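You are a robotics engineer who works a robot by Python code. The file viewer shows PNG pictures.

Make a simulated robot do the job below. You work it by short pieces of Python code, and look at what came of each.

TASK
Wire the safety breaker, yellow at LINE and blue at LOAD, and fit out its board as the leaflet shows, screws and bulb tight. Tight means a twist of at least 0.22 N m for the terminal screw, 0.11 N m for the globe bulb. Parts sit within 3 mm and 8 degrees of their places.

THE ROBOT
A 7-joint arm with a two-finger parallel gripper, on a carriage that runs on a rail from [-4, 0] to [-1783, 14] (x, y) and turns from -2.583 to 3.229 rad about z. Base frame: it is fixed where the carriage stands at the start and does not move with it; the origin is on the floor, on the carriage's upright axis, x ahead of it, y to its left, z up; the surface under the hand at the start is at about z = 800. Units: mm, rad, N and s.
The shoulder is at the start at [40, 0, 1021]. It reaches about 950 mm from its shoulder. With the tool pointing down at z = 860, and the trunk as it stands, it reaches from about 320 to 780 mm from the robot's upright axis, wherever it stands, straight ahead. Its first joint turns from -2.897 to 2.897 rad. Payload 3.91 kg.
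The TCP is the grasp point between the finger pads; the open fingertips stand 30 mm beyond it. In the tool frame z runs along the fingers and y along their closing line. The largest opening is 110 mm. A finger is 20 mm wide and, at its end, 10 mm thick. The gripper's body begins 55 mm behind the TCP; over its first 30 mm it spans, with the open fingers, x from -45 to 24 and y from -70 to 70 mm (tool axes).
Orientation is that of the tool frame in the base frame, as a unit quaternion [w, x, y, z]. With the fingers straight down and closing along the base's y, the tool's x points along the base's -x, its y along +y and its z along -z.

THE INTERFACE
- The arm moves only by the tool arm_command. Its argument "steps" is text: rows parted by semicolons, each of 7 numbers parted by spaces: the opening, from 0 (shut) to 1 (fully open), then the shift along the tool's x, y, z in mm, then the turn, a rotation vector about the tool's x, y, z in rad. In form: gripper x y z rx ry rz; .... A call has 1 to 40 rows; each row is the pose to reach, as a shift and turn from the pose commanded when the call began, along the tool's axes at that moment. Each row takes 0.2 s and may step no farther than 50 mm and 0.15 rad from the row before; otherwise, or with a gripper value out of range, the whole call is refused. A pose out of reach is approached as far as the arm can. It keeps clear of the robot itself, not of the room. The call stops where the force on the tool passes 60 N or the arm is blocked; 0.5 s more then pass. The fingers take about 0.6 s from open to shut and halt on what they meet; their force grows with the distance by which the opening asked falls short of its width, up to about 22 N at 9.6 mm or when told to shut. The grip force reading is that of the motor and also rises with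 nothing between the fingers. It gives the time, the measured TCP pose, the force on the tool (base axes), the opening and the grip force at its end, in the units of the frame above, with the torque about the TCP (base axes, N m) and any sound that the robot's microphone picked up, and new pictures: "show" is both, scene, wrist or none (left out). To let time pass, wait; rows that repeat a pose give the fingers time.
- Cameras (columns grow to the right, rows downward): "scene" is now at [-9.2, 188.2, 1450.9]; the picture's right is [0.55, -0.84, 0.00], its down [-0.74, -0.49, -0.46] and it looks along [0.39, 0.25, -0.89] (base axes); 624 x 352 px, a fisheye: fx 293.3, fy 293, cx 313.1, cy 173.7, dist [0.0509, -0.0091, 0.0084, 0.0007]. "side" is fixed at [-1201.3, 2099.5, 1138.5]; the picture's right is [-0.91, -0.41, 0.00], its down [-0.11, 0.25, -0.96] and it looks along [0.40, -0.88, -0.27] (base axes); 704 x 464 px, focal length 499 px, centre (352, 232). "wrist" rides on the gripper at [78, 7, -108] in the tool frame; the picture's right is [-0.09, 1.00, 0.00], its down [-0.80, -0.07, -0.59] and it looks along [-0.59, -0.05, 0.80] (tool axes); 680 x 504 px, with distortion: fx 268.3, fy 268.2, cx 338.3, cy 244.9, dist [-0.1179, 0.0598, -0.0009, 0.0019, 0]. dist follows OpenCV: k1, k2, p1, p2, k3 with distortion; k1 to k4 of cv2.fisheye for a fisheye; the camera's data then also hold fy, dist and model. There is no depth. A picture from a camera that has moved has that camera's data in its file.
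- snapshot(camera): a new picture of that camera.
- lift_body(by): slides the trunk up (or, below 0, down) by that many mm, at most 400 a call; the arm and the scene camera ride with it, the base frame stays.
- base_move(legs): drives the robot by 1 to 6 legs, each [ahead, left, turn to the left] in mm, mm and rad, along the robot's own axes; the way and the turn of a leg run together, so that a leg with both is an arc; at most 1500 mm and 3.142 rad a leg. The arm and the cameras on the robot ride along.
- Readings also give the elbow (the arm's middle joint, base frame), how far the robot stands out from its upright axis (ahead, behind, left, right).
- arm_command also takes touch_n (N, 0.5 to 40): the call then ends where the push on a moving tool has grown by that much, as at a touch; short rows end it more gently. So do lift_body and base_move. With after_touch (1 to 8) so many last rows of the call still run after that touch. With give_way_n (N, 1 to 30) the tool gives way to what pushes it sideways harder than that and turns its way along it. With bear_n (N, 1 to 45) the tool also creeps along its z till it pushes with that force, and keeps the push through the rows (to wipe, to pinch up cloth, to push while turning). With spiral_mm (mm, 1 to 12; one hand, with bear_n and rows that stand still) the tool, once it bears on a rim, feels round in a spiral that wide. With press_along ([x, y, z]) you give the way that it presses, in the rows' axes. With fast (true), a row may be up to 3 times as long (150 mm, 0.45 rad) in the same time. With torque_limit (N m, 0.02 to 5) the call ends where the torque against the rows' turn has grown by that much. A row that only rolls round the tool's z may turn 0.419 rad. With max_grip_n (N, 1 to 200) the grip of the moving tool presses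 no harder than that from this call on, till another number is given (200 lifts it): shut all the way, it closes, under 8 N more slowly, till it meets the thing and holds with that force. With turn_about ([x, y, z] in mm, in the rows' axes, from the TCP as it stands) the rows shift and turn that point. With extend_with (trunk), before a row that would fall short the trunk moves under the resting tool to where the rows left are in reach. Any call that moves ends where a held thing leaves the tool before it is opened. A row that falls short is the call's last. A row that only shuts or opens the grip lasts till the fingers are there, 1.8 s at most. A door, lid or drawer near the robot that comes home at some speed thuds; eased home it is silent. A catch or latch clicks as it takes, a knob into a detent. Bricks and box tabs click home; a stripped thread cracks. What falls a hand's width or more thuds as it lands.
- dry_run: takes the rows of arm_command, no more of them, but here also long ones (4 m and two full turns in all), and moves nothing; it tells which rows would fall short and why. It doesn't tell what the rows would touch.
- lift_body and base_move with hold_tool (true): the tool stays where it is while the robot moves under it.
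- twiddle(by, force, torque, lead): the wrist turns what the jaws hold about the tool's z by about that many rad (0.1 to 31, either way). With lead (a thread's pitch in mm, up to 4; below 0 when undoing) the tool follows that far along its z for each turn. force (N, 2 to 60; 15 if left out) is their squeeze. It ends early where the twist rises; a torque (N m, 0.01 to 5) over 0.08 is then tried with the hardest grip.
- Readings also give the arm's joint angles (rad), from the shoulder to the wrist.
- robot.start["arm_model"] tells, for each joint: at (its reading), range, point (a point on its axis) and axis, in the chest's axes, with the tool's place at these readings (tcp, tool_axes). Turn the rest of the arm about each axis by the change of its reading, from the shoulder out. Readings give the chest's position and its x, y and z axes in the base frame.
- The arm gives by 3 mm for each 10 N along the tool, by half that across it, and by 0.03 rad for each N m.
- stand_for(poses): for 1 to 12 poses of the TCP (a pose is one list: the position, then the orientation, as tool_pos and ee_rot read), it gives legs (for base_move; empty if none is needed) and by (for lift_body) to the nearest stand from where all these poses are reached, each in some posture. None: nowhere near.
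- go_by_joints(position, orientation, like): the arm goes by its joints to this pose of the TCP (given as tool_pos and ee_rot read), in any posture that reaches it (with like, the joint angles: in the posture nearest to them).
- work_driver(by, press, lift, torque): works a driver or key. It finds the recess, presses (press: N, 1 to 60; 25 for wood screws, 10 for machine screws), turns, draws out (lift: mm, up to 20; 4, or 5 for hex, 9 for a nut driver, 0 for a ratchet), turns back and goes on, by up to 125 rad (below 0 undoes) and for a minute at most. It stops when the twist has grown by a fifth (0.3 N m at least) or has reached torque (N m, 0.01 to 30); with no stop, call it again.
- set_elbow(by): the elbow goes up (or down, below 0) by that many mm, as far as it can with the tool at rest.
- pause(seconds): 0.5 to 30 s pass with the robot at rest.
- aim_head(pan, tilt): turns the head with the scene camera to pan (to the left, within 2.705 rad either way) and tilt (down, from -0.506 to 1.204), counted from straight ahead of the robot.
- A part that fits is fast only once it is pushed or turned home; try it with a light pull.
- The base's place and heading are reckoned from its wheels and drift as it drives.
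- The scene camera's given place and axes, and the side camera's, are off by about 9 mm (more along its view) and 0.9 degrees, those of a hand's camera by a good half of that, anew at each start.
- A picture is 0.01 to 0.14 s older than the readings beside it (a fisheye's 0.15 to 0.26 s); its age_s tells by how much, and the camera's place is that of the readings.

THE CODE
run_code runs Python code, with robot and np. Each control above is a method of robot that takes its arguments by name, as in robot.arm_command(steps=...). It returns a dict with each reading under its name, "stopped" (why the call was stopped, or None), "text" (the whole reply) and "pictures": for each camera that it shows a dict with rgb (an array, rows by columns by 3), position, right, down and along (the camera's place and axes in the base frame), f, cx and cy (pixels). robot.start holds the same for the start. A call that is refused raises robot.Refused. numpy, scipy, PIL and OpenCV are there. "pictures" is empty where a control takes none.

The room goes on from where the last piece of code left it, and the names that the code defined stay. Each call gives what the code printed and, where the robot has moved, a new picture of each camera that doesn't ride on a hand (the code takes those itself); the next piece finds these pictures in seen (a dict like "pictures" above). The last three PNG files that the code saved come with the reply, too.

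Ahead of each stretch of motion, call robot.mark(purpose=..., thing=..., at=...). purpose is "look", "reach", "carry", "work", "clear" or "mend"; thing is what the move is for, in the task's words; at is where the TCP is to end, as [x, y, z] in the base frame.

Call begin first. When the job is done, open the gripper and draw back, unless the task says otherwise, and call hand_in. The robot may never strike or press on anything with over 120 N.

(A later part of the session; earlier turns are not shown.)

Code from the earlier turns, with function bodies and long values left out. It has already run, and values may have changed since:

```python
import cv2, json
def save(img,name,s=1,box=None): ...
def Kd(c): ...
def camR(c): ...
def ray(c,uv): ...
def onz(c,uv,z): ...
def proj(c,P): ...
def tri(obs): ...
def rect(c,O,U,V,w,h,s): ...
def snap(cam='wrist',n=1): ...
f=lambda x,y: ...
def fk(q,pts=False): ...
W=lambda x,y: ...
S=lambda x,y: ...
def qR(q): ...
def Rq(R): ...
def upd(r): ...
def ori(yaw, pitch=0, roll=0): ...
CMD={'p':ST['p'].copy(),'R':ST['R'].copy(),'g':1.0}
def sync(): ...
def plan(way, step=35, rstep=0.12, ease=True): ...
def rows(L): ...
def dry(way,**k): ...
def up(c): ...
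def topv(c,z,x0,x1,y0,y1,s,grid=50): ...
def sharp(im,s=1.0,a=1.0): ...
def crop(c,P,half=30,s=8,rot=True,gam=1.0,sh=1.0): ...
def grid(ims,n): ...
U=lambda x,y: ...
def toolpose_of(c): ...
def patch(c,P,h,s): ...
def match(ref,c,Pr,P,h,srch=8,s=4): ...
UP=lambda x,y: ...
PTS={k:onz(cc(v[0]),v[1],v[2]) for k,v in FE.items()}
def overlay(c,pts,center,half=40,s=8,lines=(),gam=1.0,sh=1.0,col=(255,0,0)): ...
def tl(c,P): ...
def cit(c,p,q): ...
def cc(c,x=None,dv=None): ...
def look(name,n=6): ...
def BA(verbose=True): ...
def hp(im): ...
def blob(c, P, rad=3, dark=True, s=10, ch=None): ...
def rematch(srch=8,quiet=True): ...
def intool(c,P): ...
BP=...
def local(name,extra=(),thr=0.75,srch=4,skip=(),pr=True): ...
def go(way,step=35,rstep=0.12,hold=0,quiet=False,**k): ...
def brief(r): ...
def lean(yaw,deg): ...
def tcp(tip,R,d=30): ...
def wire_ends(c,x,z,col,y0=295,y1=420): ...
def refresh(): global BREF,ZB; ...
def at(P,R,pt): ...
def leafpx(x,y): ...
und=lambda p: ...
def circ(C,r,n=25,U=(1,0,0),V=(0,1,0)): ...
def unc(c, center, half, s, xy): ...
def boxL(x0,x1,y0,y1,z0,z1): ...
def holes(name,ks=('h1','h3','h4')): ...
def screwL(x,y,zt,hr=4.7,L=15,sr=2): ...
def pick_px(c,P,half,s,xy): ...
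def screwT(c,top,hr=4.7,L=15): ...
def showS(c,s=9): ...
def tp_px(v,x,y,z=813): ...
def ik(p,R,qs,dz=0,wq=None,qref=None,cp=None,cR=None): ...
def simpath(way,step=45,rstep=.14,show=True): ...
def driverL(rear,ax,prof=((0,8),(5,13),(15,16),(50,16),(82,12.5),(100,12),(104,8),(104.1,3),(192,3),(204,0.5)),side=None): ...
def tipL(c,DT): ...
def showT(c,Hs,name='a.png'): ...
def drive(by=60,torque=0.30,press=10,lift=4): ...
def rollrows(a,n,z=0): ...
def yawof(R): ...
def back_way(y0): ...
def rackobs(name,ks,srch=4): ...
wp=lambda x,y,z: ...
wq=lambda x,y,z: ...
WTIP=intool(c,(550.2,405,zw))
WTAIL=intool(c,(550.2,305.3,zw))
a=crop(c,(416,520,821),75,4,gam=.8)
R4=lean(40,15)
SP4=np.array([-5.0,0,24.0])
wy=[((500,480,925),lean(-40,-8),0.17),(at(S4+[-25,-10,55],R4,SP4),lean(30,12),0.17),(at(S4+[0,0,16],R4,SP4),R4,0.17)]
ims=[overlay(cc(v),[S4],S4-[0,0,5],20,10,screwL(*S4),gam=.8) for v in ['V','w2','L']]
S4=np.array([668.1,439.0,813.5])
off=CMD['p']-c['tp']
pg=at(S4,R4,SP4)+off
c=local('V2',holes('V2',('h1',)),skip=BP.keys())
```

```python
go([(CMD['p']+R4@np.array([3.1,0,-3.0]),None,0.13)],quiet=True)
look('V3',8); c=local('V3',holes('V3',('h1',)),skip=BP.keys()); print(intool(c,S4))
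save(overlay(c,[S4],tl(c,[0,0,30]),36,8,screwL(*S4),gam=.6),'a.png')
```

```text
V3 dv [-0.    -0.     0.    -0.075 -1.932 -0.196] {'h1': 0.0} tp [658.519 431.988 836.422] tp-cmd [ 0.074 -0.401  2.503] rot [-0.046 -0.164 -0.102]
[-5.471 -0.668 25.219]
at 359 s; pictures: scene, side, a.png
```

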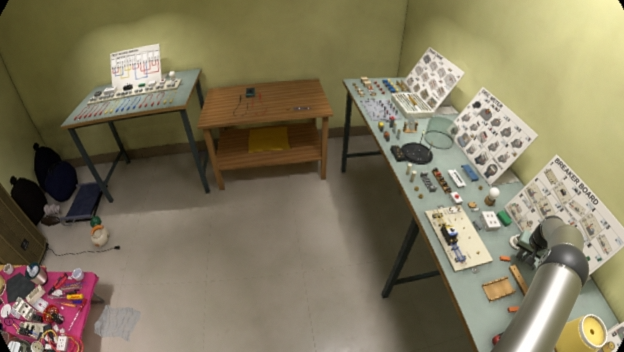

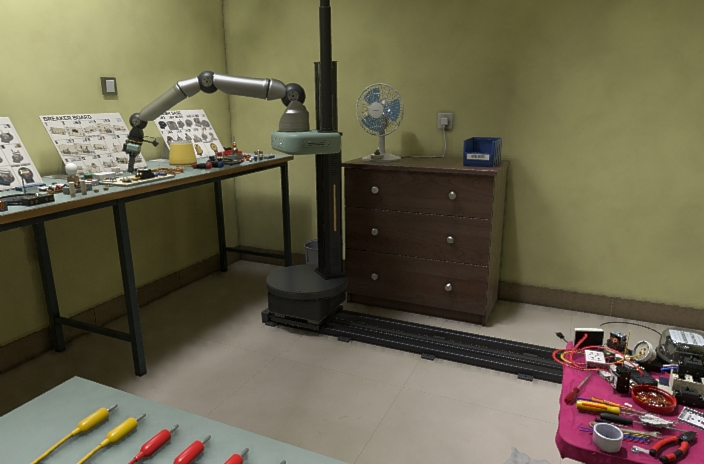

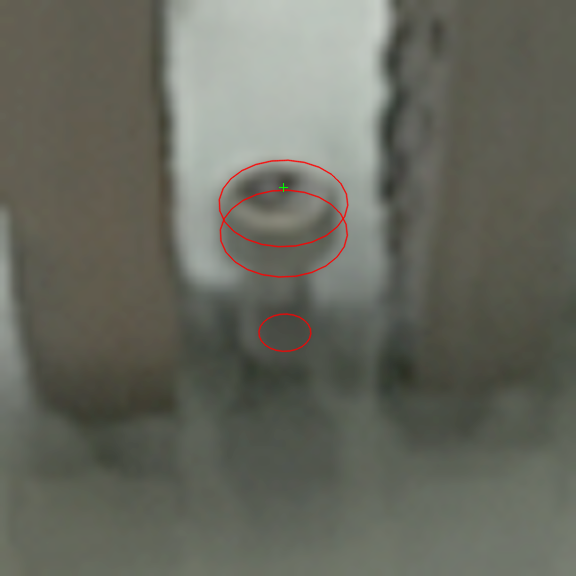

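```python
p=CMD['p']+R4@np.array([0,-0.3,0.8])
go([(p,None,0.13),(p,None,0),(p,None,0)])
look('V4',8); c=local('V4',holes('V4',('h1',)),skip=BP.keys()); SPt=intool(c,S4); print(SPt); SPt[1]=0
DN=R4.T@np.array([0,0,-1.]); ST1=SPt+15*DN
def screwT(c,top,hr=4.7,L=15):
    U=np.cross([0,1,0],DN); return [tl(c,circ(top+2*DN,hr,U=U,V=(0,1,0))),tl(c,circ(top+4.5*DN,hr,U=U,V=(0,1,0))),tl(c,circ(top+L*DN,2,U=U,V=(0,1,0)))]
a=overlay(c,[],tl(c,[-3,0,33]),30,9,screwT(c,SPt),gam=.55)
H3=np.array([424.5,557.3,832.9]); H4=np.array([407.6,557.4,832.9]); HS=[H3,H4]; R5=lean(90,15)
robot.mark(purpose='carry',thing='terminal screw',at=at(H3,R5,ST1).tolist())
go([(CMD['p']+[-1,-1,22],None,0)],step=11,quiet=True)
go([(at((625,445,855),R4,ST1),R4,0),(at((440,535,860),R5,ST1),R5,0),(at(H3+[1,-2,20],R5,ST1),R5,0),(at(H3+[0,0,7],R5,ST1),R5,0)],step=30)
look('W',10); c=local('W'); print(tl(c,ST1)-H3)
def showS(c,s=9,extra=[]): save(np.hstack(extra+[overlay(c,HS,tl(c,[-3,0,36]),30,s,screwT(c,SPt)+[circ(H,2.2) for H in HS],gam=.55),crop(c,tl(c,[-3,0,36]),30,s,gam=.55)]),'a.png')
showS(c,9,[a])
```

```text
t 359.5 p [660.0, 433.3, 834.4] F [0.3, 1.2, 2.2] T [0.04, -0.05, -0.02] w 8.3 ff 21.8 q [ 0.31  1.31  0.03  0.85  0.01  0.72 -0.15] chz 1138.5
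  > mean force: [-0.53, 0.05, 0.86]
  err [1.204 1.009 1.254] [-0.    -0.    -0.003]
V4 dv [-0.    -0.     0.    -0.215 -1.776 -0.247] {'h1': 0.0} tp [658.606 431.561 834.383] tp-cmd [-0.19  -0.73   1.237] rot [ 0.144 -0.035 -0.215]
[-6.193 -0.349 23.304]
t 363.3 p [422.4, 545.7, 878.6] F [-1.1, 0.5, 0.8] T [-0.02, 0.01, 0.02] w 8.3 ff 22.5 q [ 0.19  1.02  0.31  1.41 -0.16  0.55 -0.63] chz 1138.5
  err [-2.058  0.414  2.793] [ 0.001 -0.001  0.001]
W dv [-0.     0.    -0.     0.09  -1.637 -0.291] {'LOAD': 0.0, 'LAMP': 0.1} tp [423.16  543.985 877.173] tp-cmd [-1.298 -1.301  1.366] rot [ 0.108 -0.155 -0.115]
[-1.177 -1.234  8.389]
at 363 s; pictures: scene, side, a.png
```

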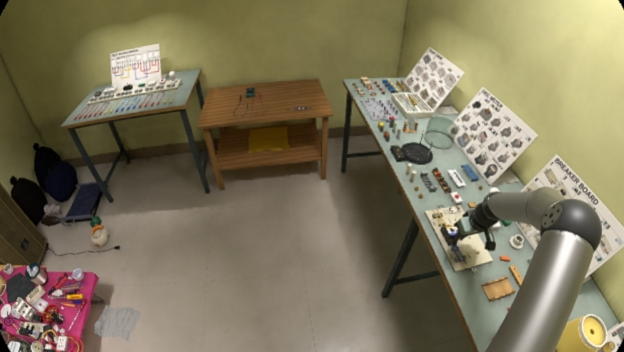

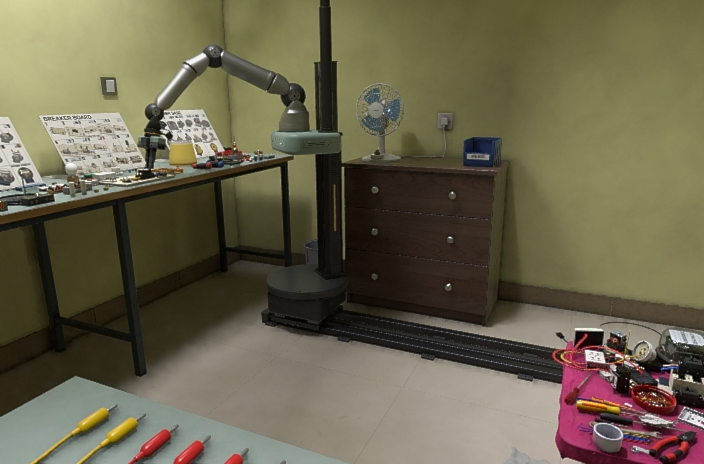

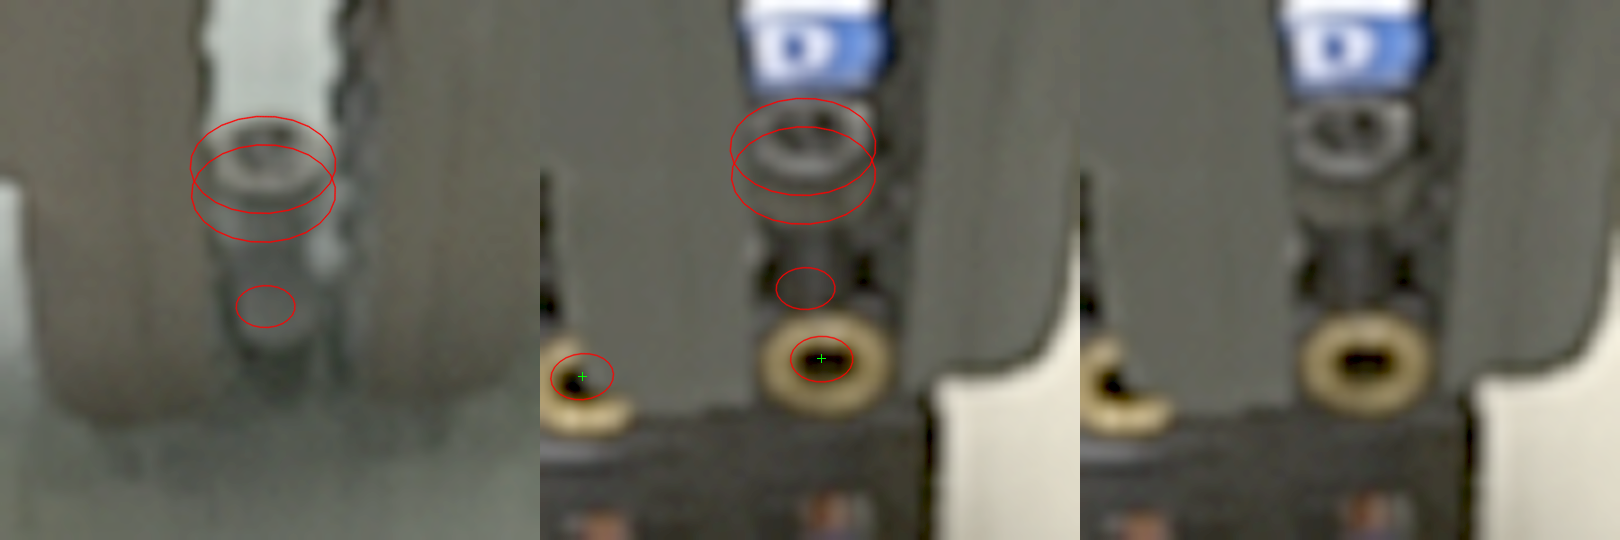

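```python
robot.mark(purpose='work',thing='terminal screw',at=at(H3-[0,0,6],R5,ST1).tolist())
p=CMD['p']+[0.8,0.5,0]
r=go([(p+[0,0,-4],None,0),(p+[0,0,-17],None,0)],step=1.5,touch_n=3)
look('W2',10); c=local('W2'); print(tl(c,ST1)-H3); showS(c,9)
```

```text
t 365.4 p [425.8, 546.0, 868.2] F [-0.8, -0.3, 0.8] T [0.0, 0.02, -0.04] w 8.3 ff 22.0 q [ 0.19  1.04  0.31  1.4  -0.16  0.54 -0.63] chz 1138.4
  > heard: snap
  > stopped in row 8: the force on the tool changed by as much as was asked; the commanded pose now lies on the row's line, as far along as the tool got
  err [0.542 0.214 0.   ] [ 0.001 -0.001  0.001]
W2 dv [-0.     0.    -0.    -0.571 -1.212 -1.074] {'LOAD': 0.1, 'LAMP': 0.1} tp [425.94  544.111 867.927] tp-cmd [ 0.682 -1.675 -0.273] rot [ 0.19  -0.161 -0.173]
[ 1.62  -1.057 -0.84 ]
at 365 s; pictures: scene, side, a.png
```

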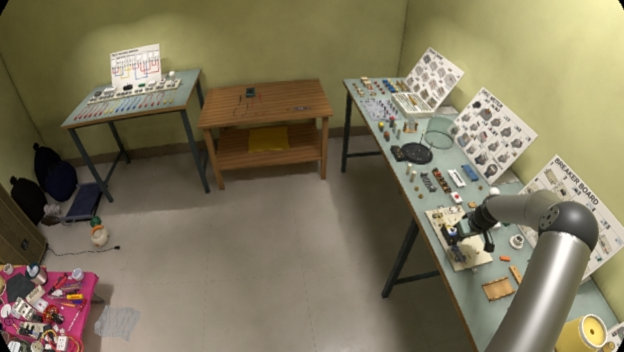

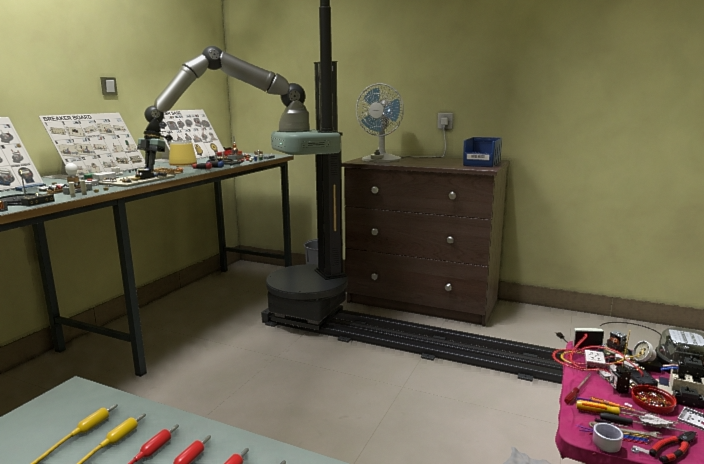

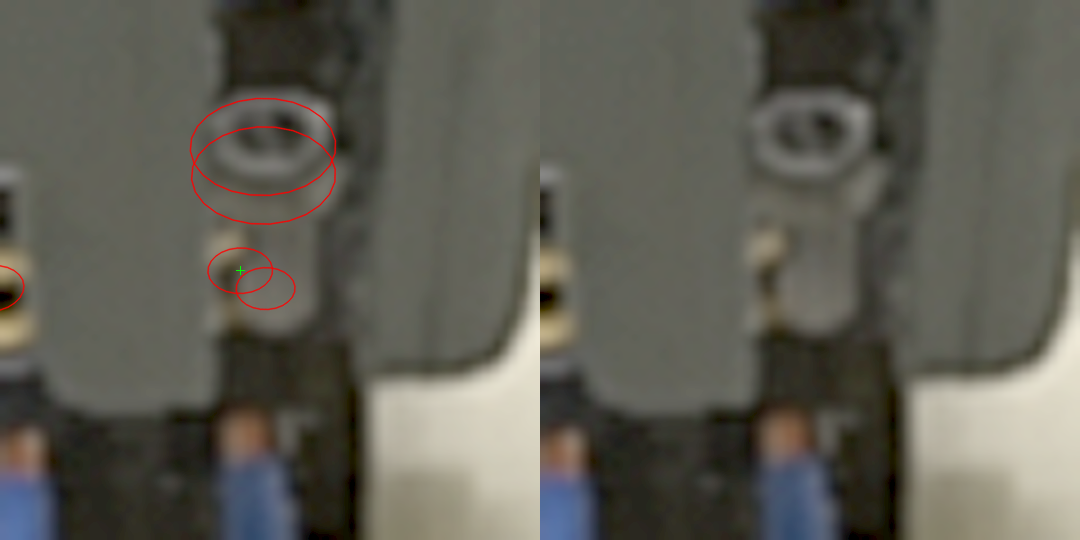

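```python
p=CMD['p']+[-1.6,0.7,1.0]
go([(CMD['p']+[0,0,1.0],None,0),(p,None,0)],step=1,hold=1,quiet=True)
look('W3',10); c=local('W3'); print(tl(c,ST1)-H3); showS(c,9)
```

```text
W3 dv [-0.    -0.    -0.     0.137 -1.948 -1.009] {'LOAD': 0.1, 'LAMP': 0.1} tp [423.676 545.622 868.689] tp-cmd [ 0.018 -0.864 -0.511] rot [ 0.082 -0.092 -0.143]
[-0.695  0.387 -0.101]
at 366 s; pictures: scene, side, a.png
```

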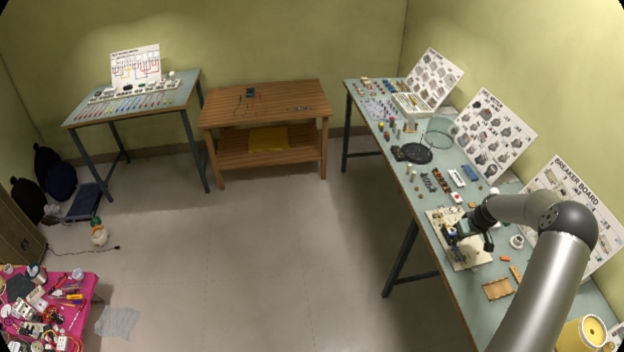

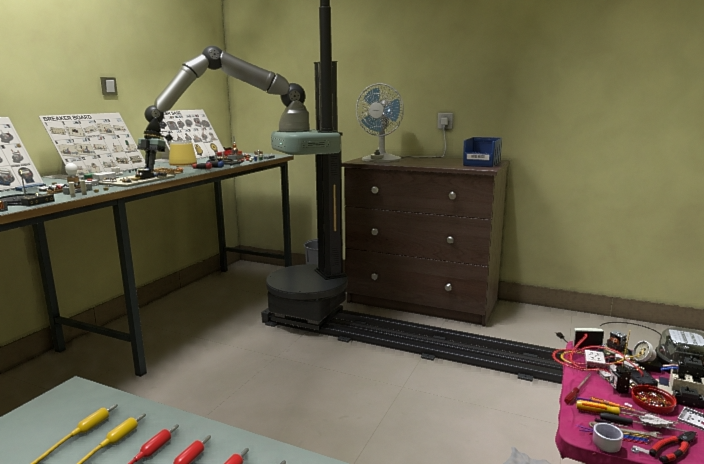

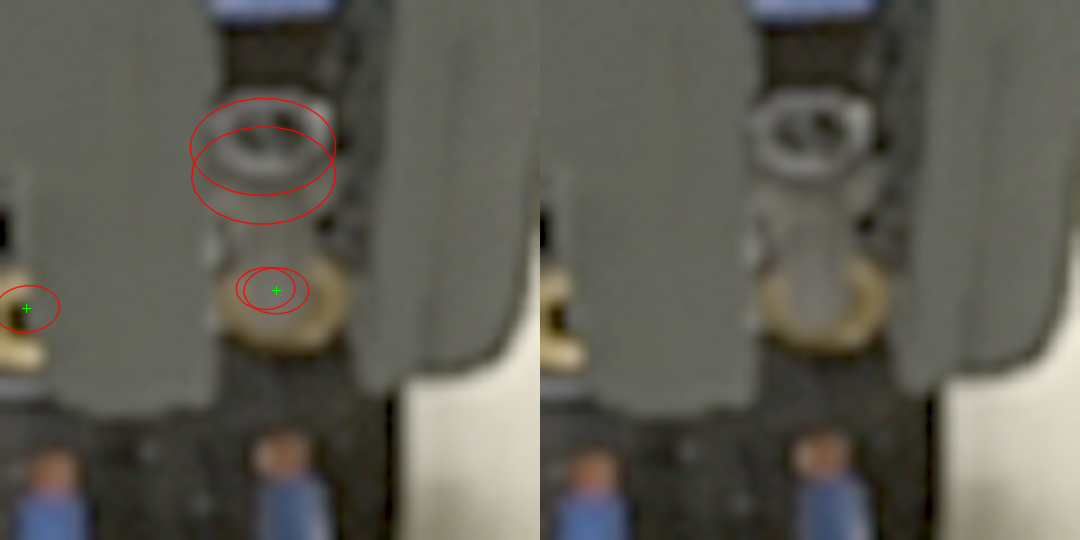

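```python
p=CMD['p']+[0.25,0,0]
r=go([(p+[0,0,-10],None,0)],step=1.2,touch_n=3)
look('W4',8); c=local('W4'); print(tl(c,ST1)-H3); showS(c,7)
```

```text
t 367.5 p [423.7, 546.5, 868.5] F [-0.5, -0.3, -0.2] T [-0.02, 0.0, -0.02] w 8.3 ff 21.9 q [ 0.18  1.03  0.31  1.4  -0.16  0.53 -0.63] chz 1138.4
  > stopped in row 3: the force on the tool changed by as much as was asked; the commanded pose now lies on the row's line, as far along as the tool got
  err [0.024 0.014 0.001] [ 0.001 -0.001  0.001]
W4 dv [-0.     0.     0.    -0.016 -1.081  0.052] {'LOAD': 0.1, 'LAMP': 0.1} tp [423.684 544.711 867.704] tp-cmd [ 0.008 -1.775 -0.795] rot [ 0.158 -0.095 -0.165]
[-0.68  -0.477 -1.07 ]
at 367 s; pictures: scene, side, a.png
```

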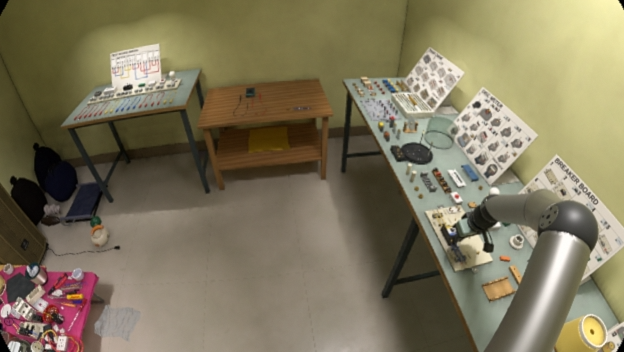

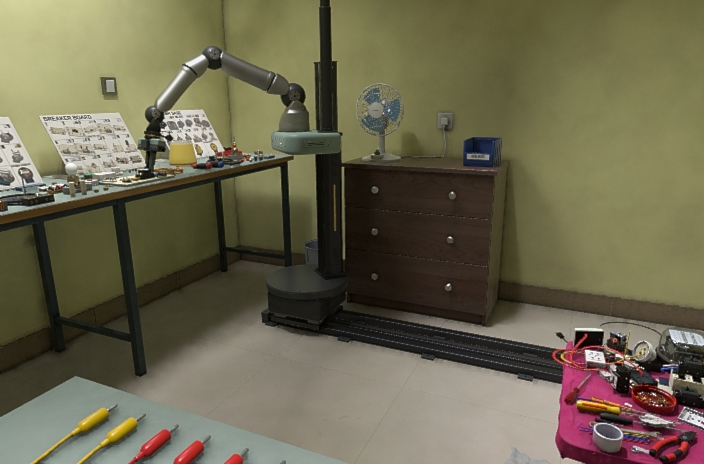

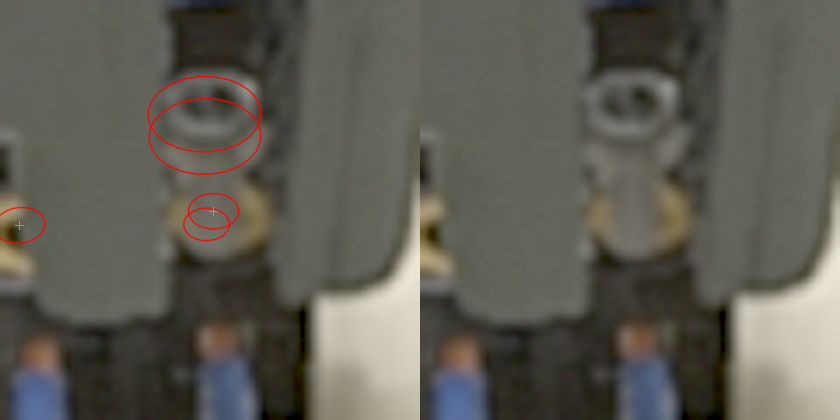

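```python
u,v=proj(c,tl(c,[-3,0,38])); 
ims=[crop(cc(n),(u,v),20,11,gam=.55,sh=1.5) for n in ['V4','W','W2','W3','W4']]
for im in ims:
    for y in range(0,440,44): cv2.line(im,(0,y),(12,y),(255,0,0))
lift_=[crop(cc(n),(u,v),20,11,gam=.55,sh=1.5) for n in ['K','K2','M2','V3','V2']]
save(np.vstack([np.hstack(ims)[:,440:],np.hstack(lift_)[:,:1760]]),'a.png')
```

```text
at 367 s; pictures: a.png
```

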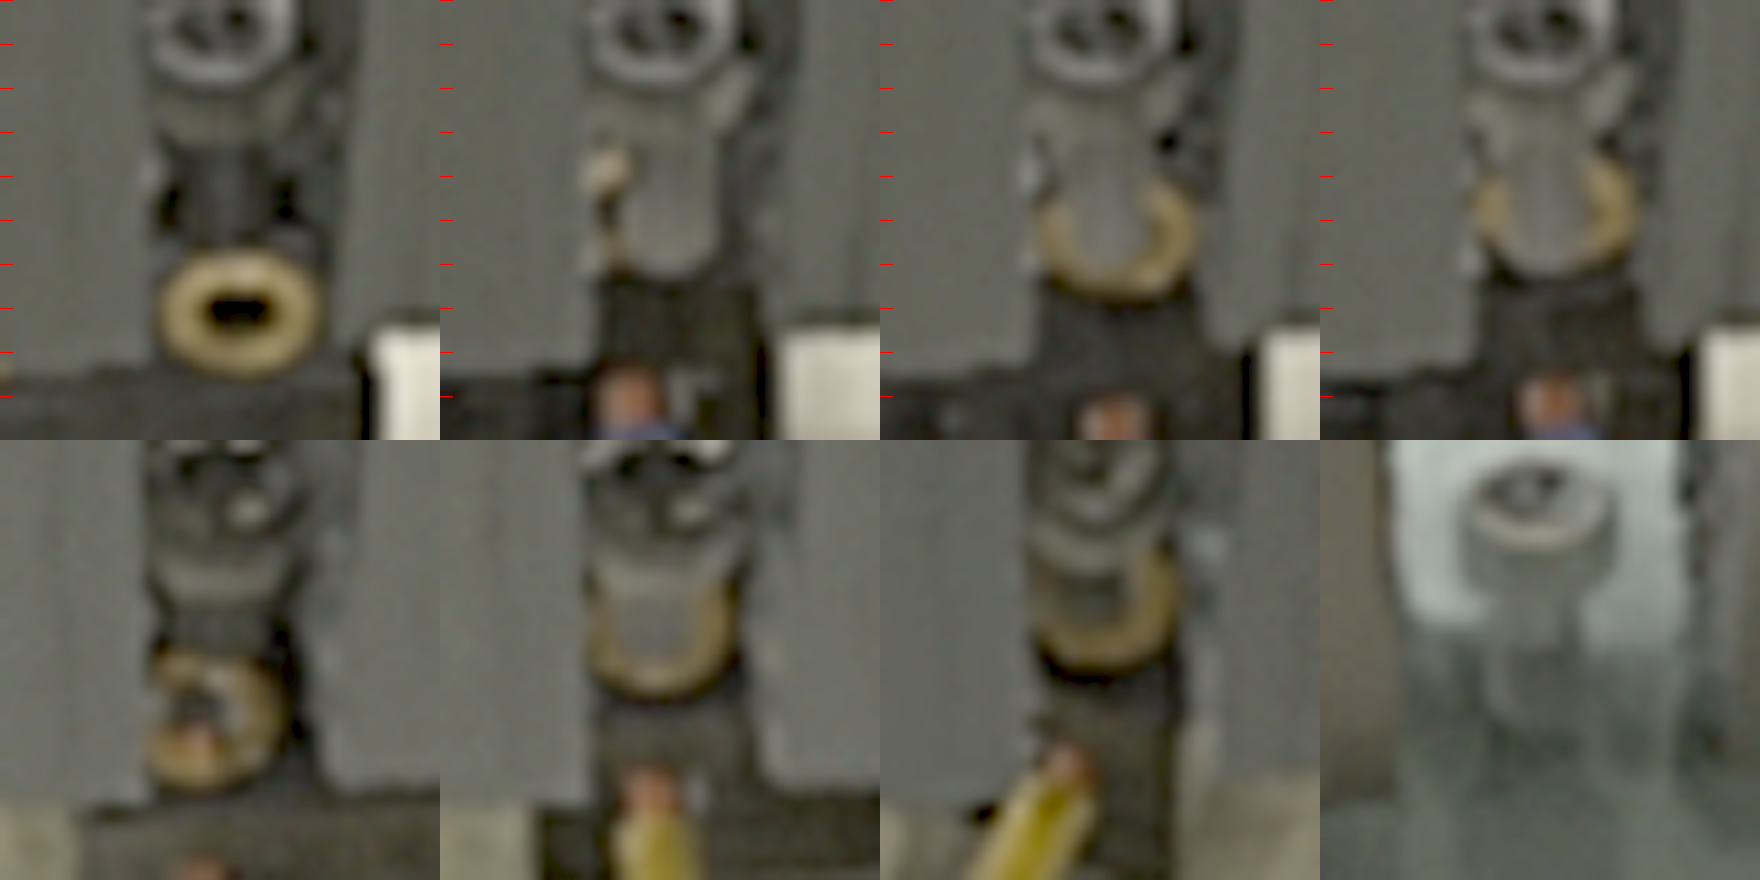

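```python
robot.mark(purpose='mend',thing='terminal screw',at=CMD['p'].tolist())
GP=SPt+3.4*DN; g0=CMD['p']+CMD['R']@GP; R6=lean(90,25)
DN=R6.T@np.array([0,0,-1.]); SPt=GP-3.4*DN; ST1=SPt+14.3*DN
go([(at(g0+[0.1,0,1.6],lean(90,16),GP),lean(90,16),0),(at(g0+[0.4,0,1.6],R6,GP),R6,0)],rstep=0.04,hold=2,quiet=True)
look('W5',10); c=local('W5'); print(tl(c,ST1)-H3)
def screwT(c,top,hr=4.7,L=14.3):
    U=np.cross([0,1,0],DN); return [tl(c,circ(top+2*DN,hr,U=U,V=(0,1,0))),tl(c,circ(top+4.5*DN,hr,U=U,V=(0,1,0))),tl(c,circ(top+L*DN,2.4,U=U,V=(0,1,0)))]
showS(c,10)
```

```text
W5 dv [-0.    -0.    -0.     0.57  -1.713 -0.774] {'LOAD': 0.0, 'LAMP': 0.1} tp [424.164 540.159 867.111] tp-cmd [ 0.103 -2.288 -0.533] rot [ 0.023  0.028 -0.168]
[-0.249 -1.075  1.466]
at 369 s; pictures: scene, side, a.png
```

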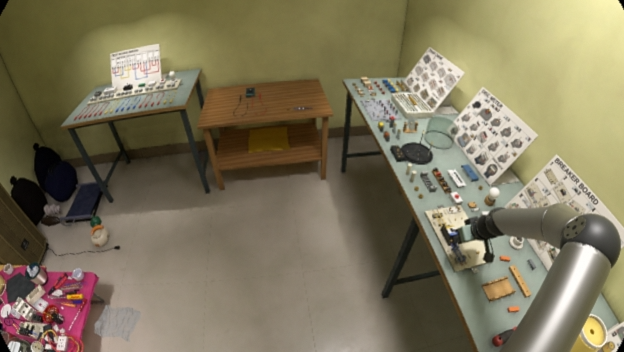

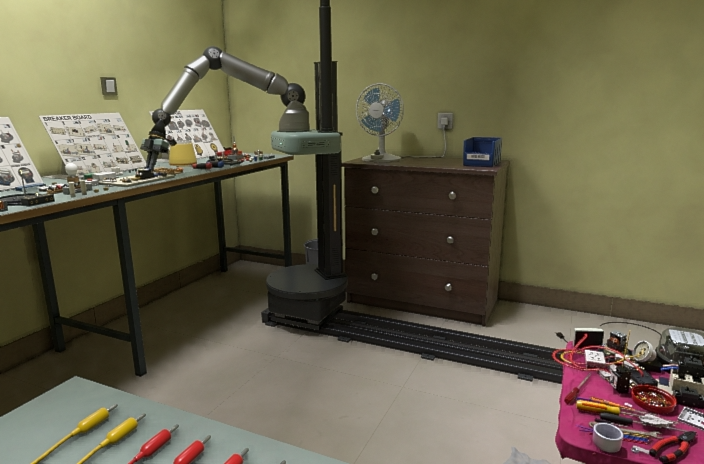

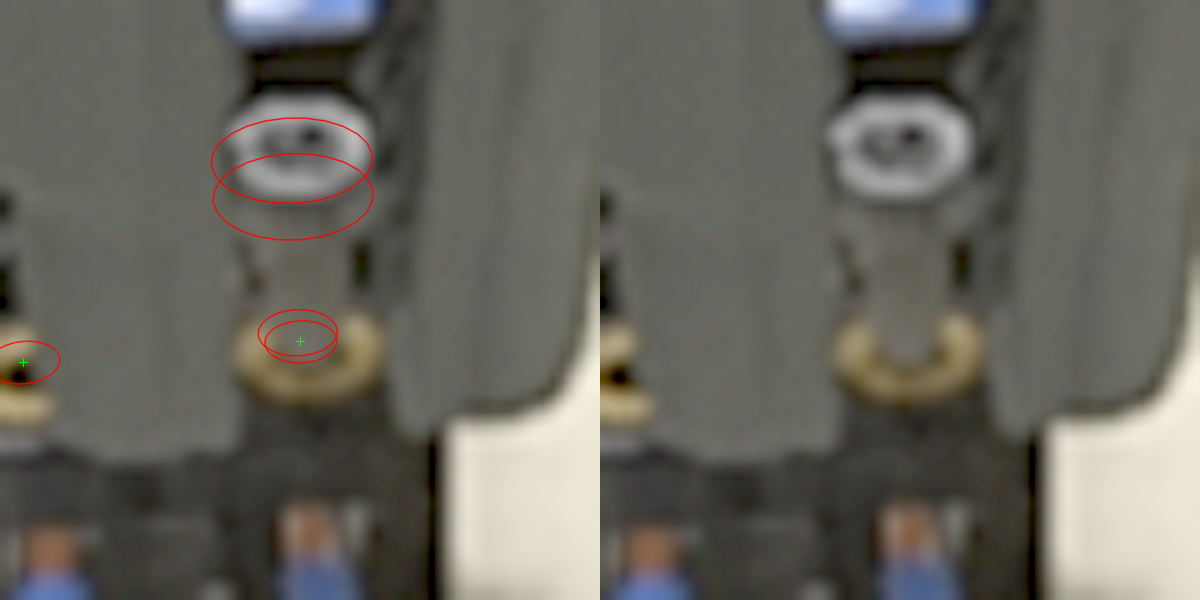

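```python
robot.mark(purpose='work',thing='terminal screw',at=(CMD['p']+[0,0.8,-8]).tolist())
p=CMD['p']+[0.1,0.8,0]
r=go([(p,None,0),(p+[0,0,-10],None,0)],step=1.0,touch_n=2.5)
look('W6',8); c=local('W6'); print(tl(c,ST1)-H3); showS(c,8)
```

```text
t 371.0 p [425.6, 543.8, 863.0] F [-0.2, 0.3, 0.5] T [-0.01, 0.02, -0.02] w 8.3 ff 21.9 q [ 0.32  1.04  0.44  1.51 -0.14  0.33 -0.74] chz 1138.4
  > stopped in row 8: the force on the tool changed by as much as was asked; the commanded pose now lies on the row's line, as far along as the tool got
  err [1.439 0.552 0.   ] [-0.     0.002 -0.003]
W6 dv [-0.    -0.    -0.     1.011 -3.321 -0.809] {'LOAD': 0.1, 'LAMP': 0.1} tp [425.202 541.492 862.571] tp-cmd [ 1.041 -1.756 -0.429] rot [ 0.069  0.002 -0.247]
[ 0.827  0.283 -3.062]
at 371 s; pictures: scene, side, a.png
```

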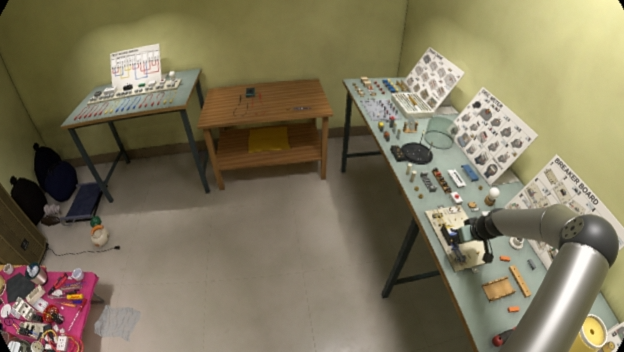

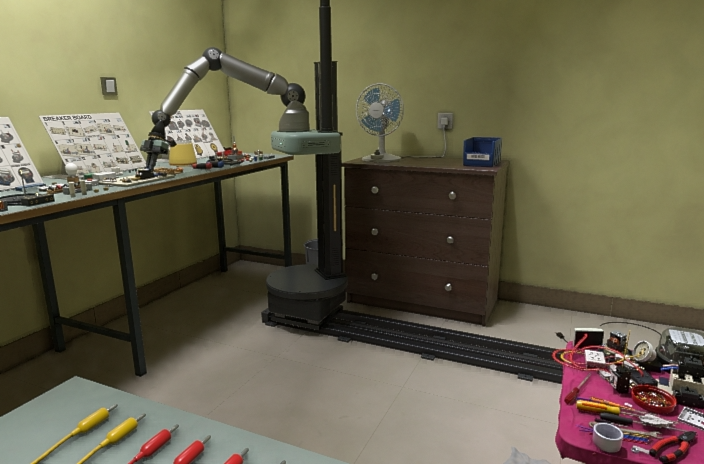

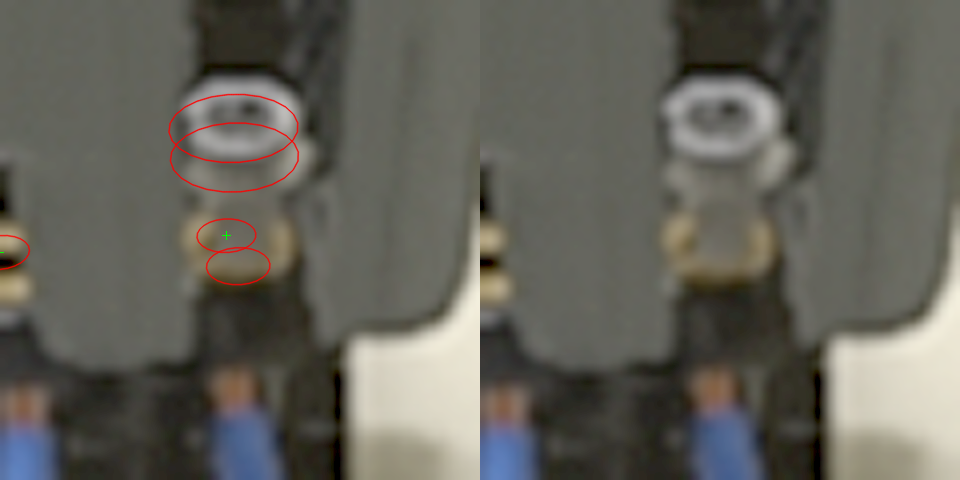

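```python
robot.mark(purpose='clear',thing='terminal screw',at=(CMD['p']+[0,-10,35]).tolist())
go([(CMD['p']+[-0.4,0,0.2],None,0.12),(None,None,0.12)],quiet=True)
go([(CMD['p']+[0,-3,12],None,0.12),(CMD['p']+[5,-10,34],None,0.3)],step=12,quiet=True)
look('W7',8); c=local('W7')
save(np.hstack([overlay(c,[],H3+[-5,0,4],30,9,screwL(H3[0],H3[1],841.4,L=8.5),gam=.6),crop(c,H3+[-5,0,4],30,9,gam=.6)]),'a.png')
```

```text
W7 dv [ 0.    -0.001  0.001  0.811 -1.871 -0.451] {'LOAD': 0.2, 'LAMP': 0.1, 'SOCKET': 0.2, 'FUSE': 0.1} tp [428.454 531.597 898.144] tp-cmd [-0.308 -1.651  0.944] rot [ 0.053 -0.106 -0.128]
at 373 s; pictures: scene, side, a.png
```

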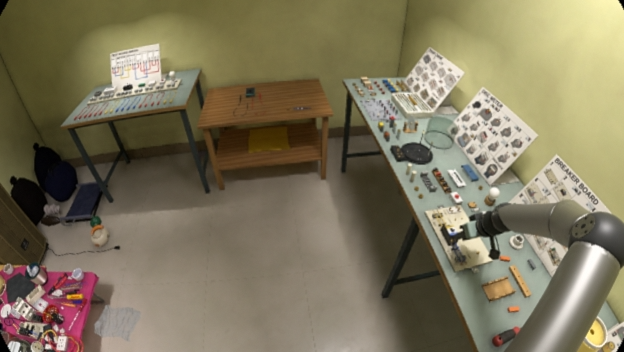

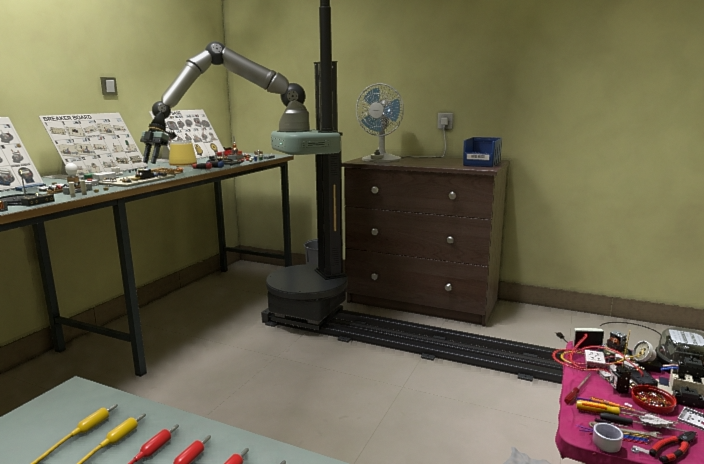

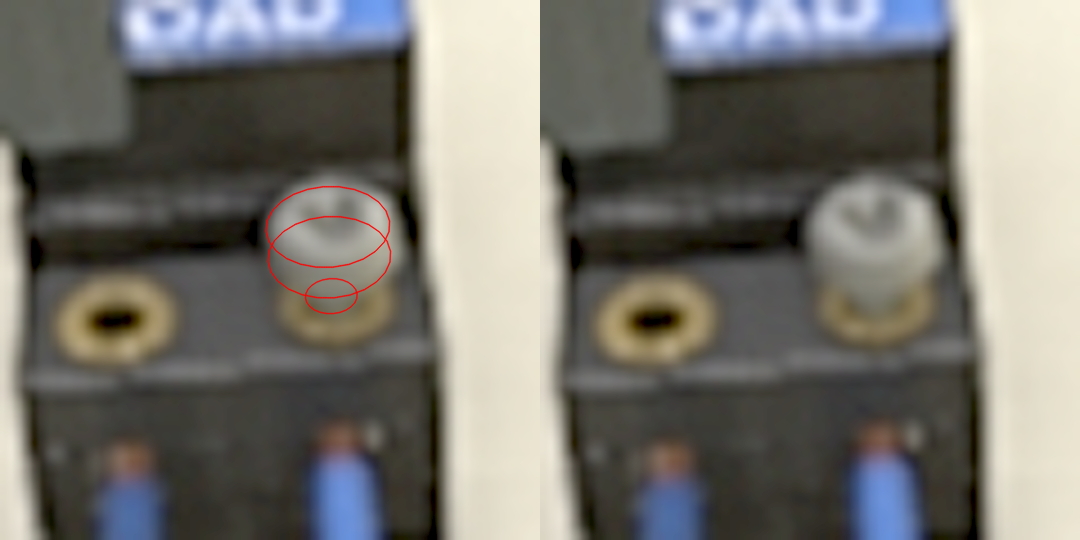

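```python
S3=np.array([668,259.5,813.5]); R7=lean(61,0); SP3=np.array([-6.8,0,24.6])
robot.mark(purpose='reach',thing='terminal screw',at=at(S3,R7,SP3).tolist())
go([((480,480,905),lean(85,20),0.2),(at(S3+[-20,20,45],R7,SP3),R7,0.17),(at(S3+[0,0,22],R7,SP3),R7,0.17)],step=35,quiet=True)
go([(at(S3+[0,0,13],R7,SP3),R7,0.17)],step=5)
c=look('X'); print(c['tp']-CMD['p'],proj(c,PTS['h4']))
ims=[overlay(cc(v),[S3],S3-[0,0,5],20,10,screwL(*S3),gam=.8) for v in ['X','E','B','J']]
save(np.hstack(ims),'a.png')
```

```text
t 376.5 p [665.0, 252.8, 853.2] F [0.2, 0.2, 0.1] T [0.03, -0.01, 0.0] w 18.7 ff 0.0 q [ 0.58  1.19  0.13  1.03 -0.15  0.92 -0.65] chz 1138.5
  err [ 0.317 -0.764  2.1  ] [ 0.001 -0.002  0.002]
[ 0.031 -0.768  0.446] [462.939 225.624]
at 377 s; pictures: scene, side, a.png
```

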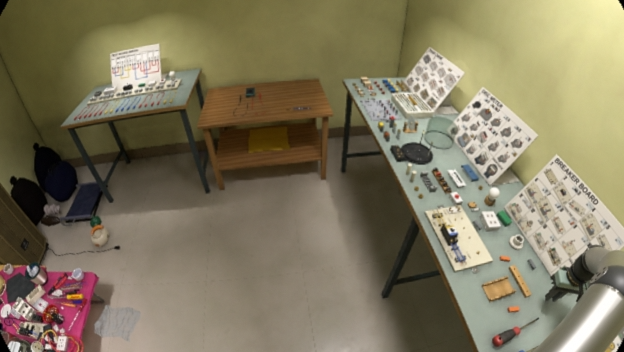

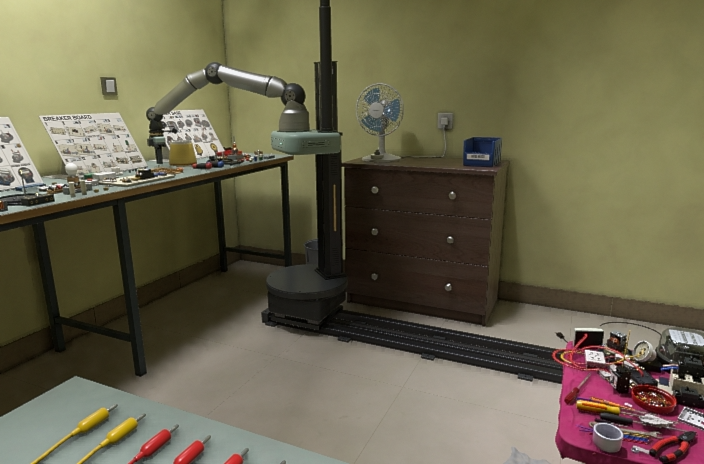

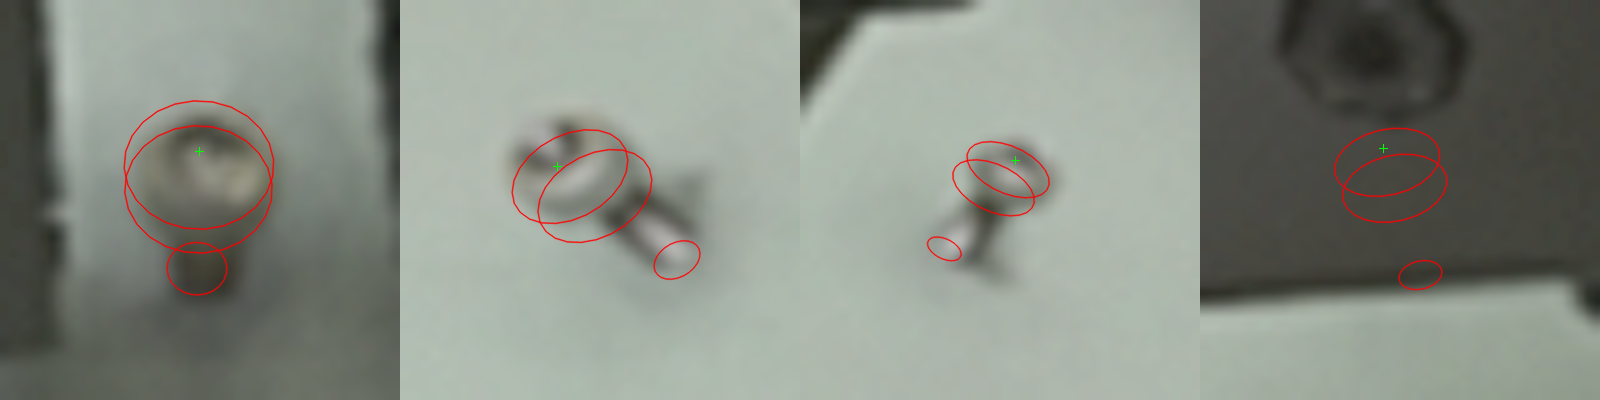

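```python
o=unc(cc('X'),S3-[0,0,5],20,10,(203,153))
c=local('X',holes('X',('h3','h4')),skip=BP.keys()); S3=onz(c,o,813.5); print(S3)
off=CMD['p']-c['tp']; pg=at(S3,R7,SP3)+off
go([(pg+[0,0,5],R7,0.14),(pg,R7,0.13)],step=5,quiet=True)
look('X2',8); c=local('X2',holes('X2',('h3','h4')),skip=BP.keys()); print(intool(c,S3))
save(overlay(c,[S3],tl(c,[0,0,30]),30,9,screwL(*S3),gam=.6),'a.png')
```

```text
X dv [ 0.    -0.    -0.     0.629 -0.213 -0.109] {'h3': 0.1, 'h4': 0.1} tp [665.342 252.583 851.438] tp-cmd [ 0.659 -0.982  0.338] rot [-0.084 -0.198  0.133]
[668.744 258.97  813.5  ]
X2 dv [-0.    -0.    -0.     1.211 -1.336 -0.783] {'h3': 0.1, 'h4': 0.2} tp [666.418 253.402 838.307] tp-cmd [ 1.651 -0.614  0.544] rot [ 0.039 -0.194  0.121]
[-5.941  0.738 24.818]
at 378 s; pictures: scene, side, a.png
```

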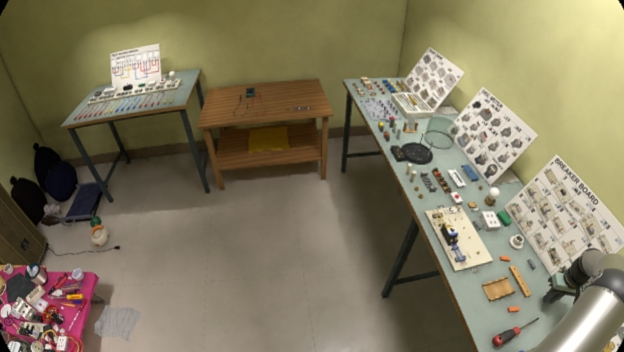

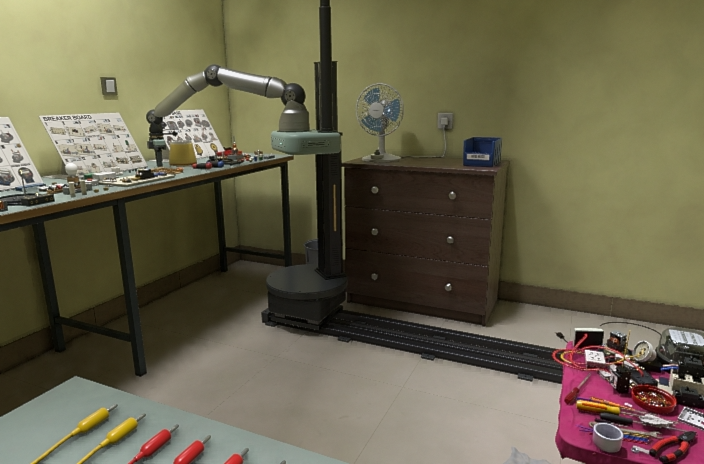

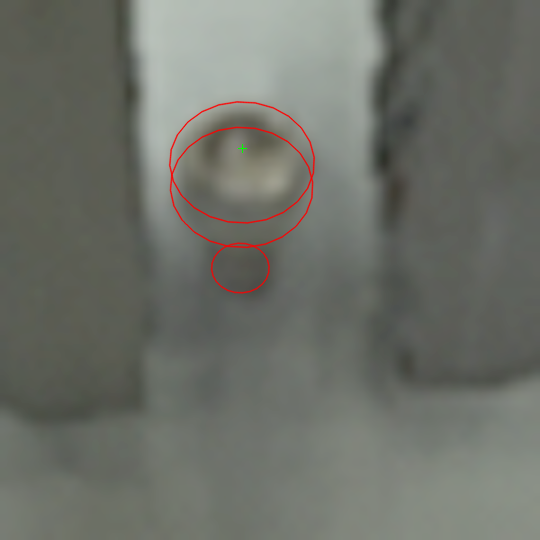

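```python
p=CMD['p']+R7@np.array([0.9,0.6,0.2])
go([(p,None,0.13),(p,None,0),(p,None,0)])
look('X3',8); c=local('X3',holes('X3',('h3','h4')),skip=BP.keys()); SPt=intool(c,S3); print(SPt); SPt[1]=0
DN=np.array([0,0,1.]); ST1=SPt+14.5*DN
a=overlay(c,[],tl(c,[-3,0,36]),30,9,screwT(c,SPt),gam=.55)
H4=np.array([407.7,557.2,832.9]); HS=[H3,H4]
robot.mark(purpose='carry',thing='terminal screw',at=at(H4,R7,ST1).tolist())
go([(CMD['p']+[0,0,18],None,0)],step=10,quiet=True)
go([(at((635,295,850),R7,ST1),R7,0),(at((420,530,858),R7,ST1),R7,0),(at(H4+[0,-2,22],R7,ST1),R7,0)],step=30,quiet=True)
go([(at(H4+[0,0,12],R7,ST1),R7,0),(at(H4+[0,0,4],R7,ST1),R7,0)],step=3,touch_n=3)
look('Y',10); c=local('Y'); print(tl(c,ST1)-H4); showS(c,9,[a])
```

```text
t 378.7 p [664.3, 253.7, 838.6] F [0.2, 0.2, 2.1] T [0.02, 0.01, -0.01] w 8.0 ff 22.1 q [ 0.58  1.22  0.13  1.02 -0.15  0.91 -0.65] chz 1138.5
  > mean force: [0.39, 0.44, 1.87]
  err [0.495 0.177 1.038] [ 0.002 -0.003  0.002]
X3 dv [-0.    -0.     0.     0.146 -0.528 -0.265] {'h3': 0.1, 'h4': 0.2} tp [665.209 253.161 837.819] tp-cmd [ 1.404 -0.362  0.257] rot [ 0.147 -0.292  0.093]
[-6.68  -0.185 24.351]
t 384.5 p [404.5, 551.4, 875.4] F [-0.6, -0.7, -0.3] T [0.03, 0.01, -0.01] w 7.9 ff 22.2 q [-0.04  1.06  0.09  1.24 -0.11  0.84 -0.05] chz 1138.5
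  err [ 0.059  0.031 -0.351] [ 0.001 -0.002  0.002]
Y dv [ 0.002  0.001  0.001 -0.52  -1.201 -0.28 ] {'LINE': 0.4, 'LOAD': 0.4, 'LAMP': 0.4, 'cFR': 0.2} tp [404.914 549.967 875.958] tp-cmd [ 0.473 -1.401  0.207] rot [ 0.081 -0.15   0.093]
[ 0.565 -1.341  4.224]
at 385 s; pictures: scene, side, a.png
```

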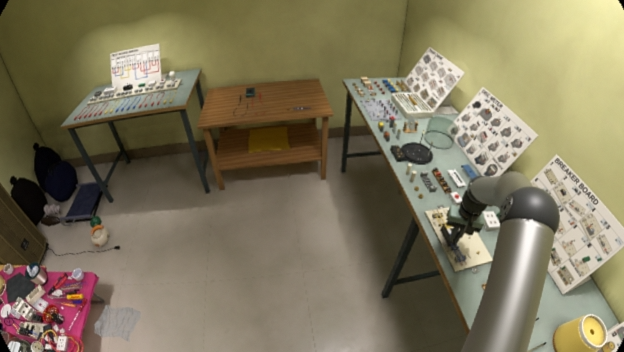

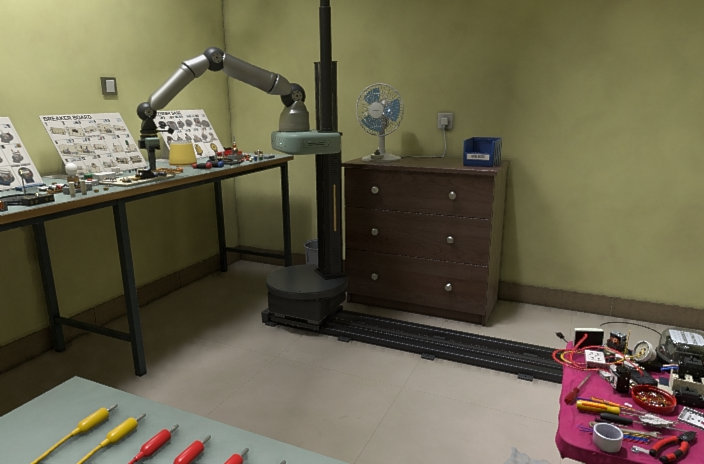

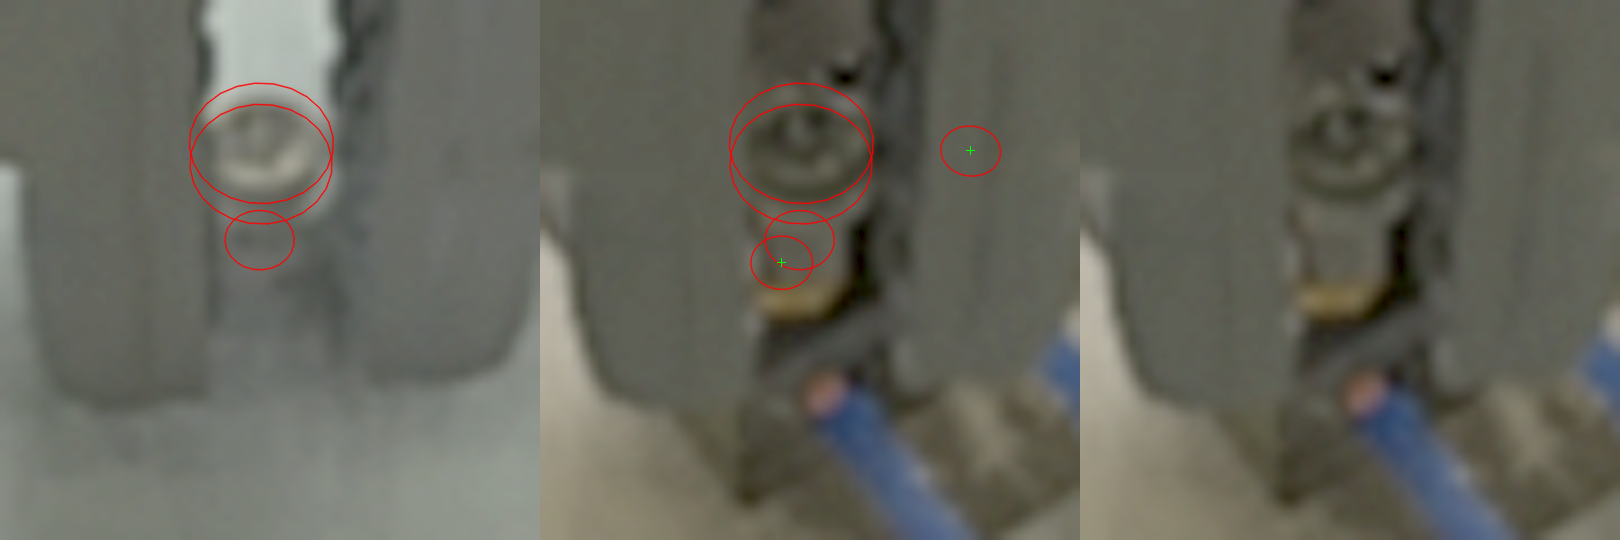

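```python
robot.mark(purpose='work',thing='terminal screw',at=at(H4-[0,0,6],R7,ST1).tolist())
p=CMD['p']+R7@np.array([-1.5,1.3,2.6])
go([(p,None,0)],step=1.2,hold=1,quiet=True)
look('Y2',10); c=local('Y2'); print(tl(c,ST1)-H4); showS(c,10)
```

```text
Y2 dv [ 0.001  0.     0.     0.373 -2.685 -0.587] {'LINE': 0.2, 'LOAD': 0.4, 'LAMP': 0.3, 'cFR': 0.1} tp [404.603 552.362 873.458] tp-cmd [ 0.565 -0.95   0.306] rot [ 0.112 -0.201  0.116]
[0.286 1.076 1.729]
at 386 s; pictures: scene, side, a.png
```

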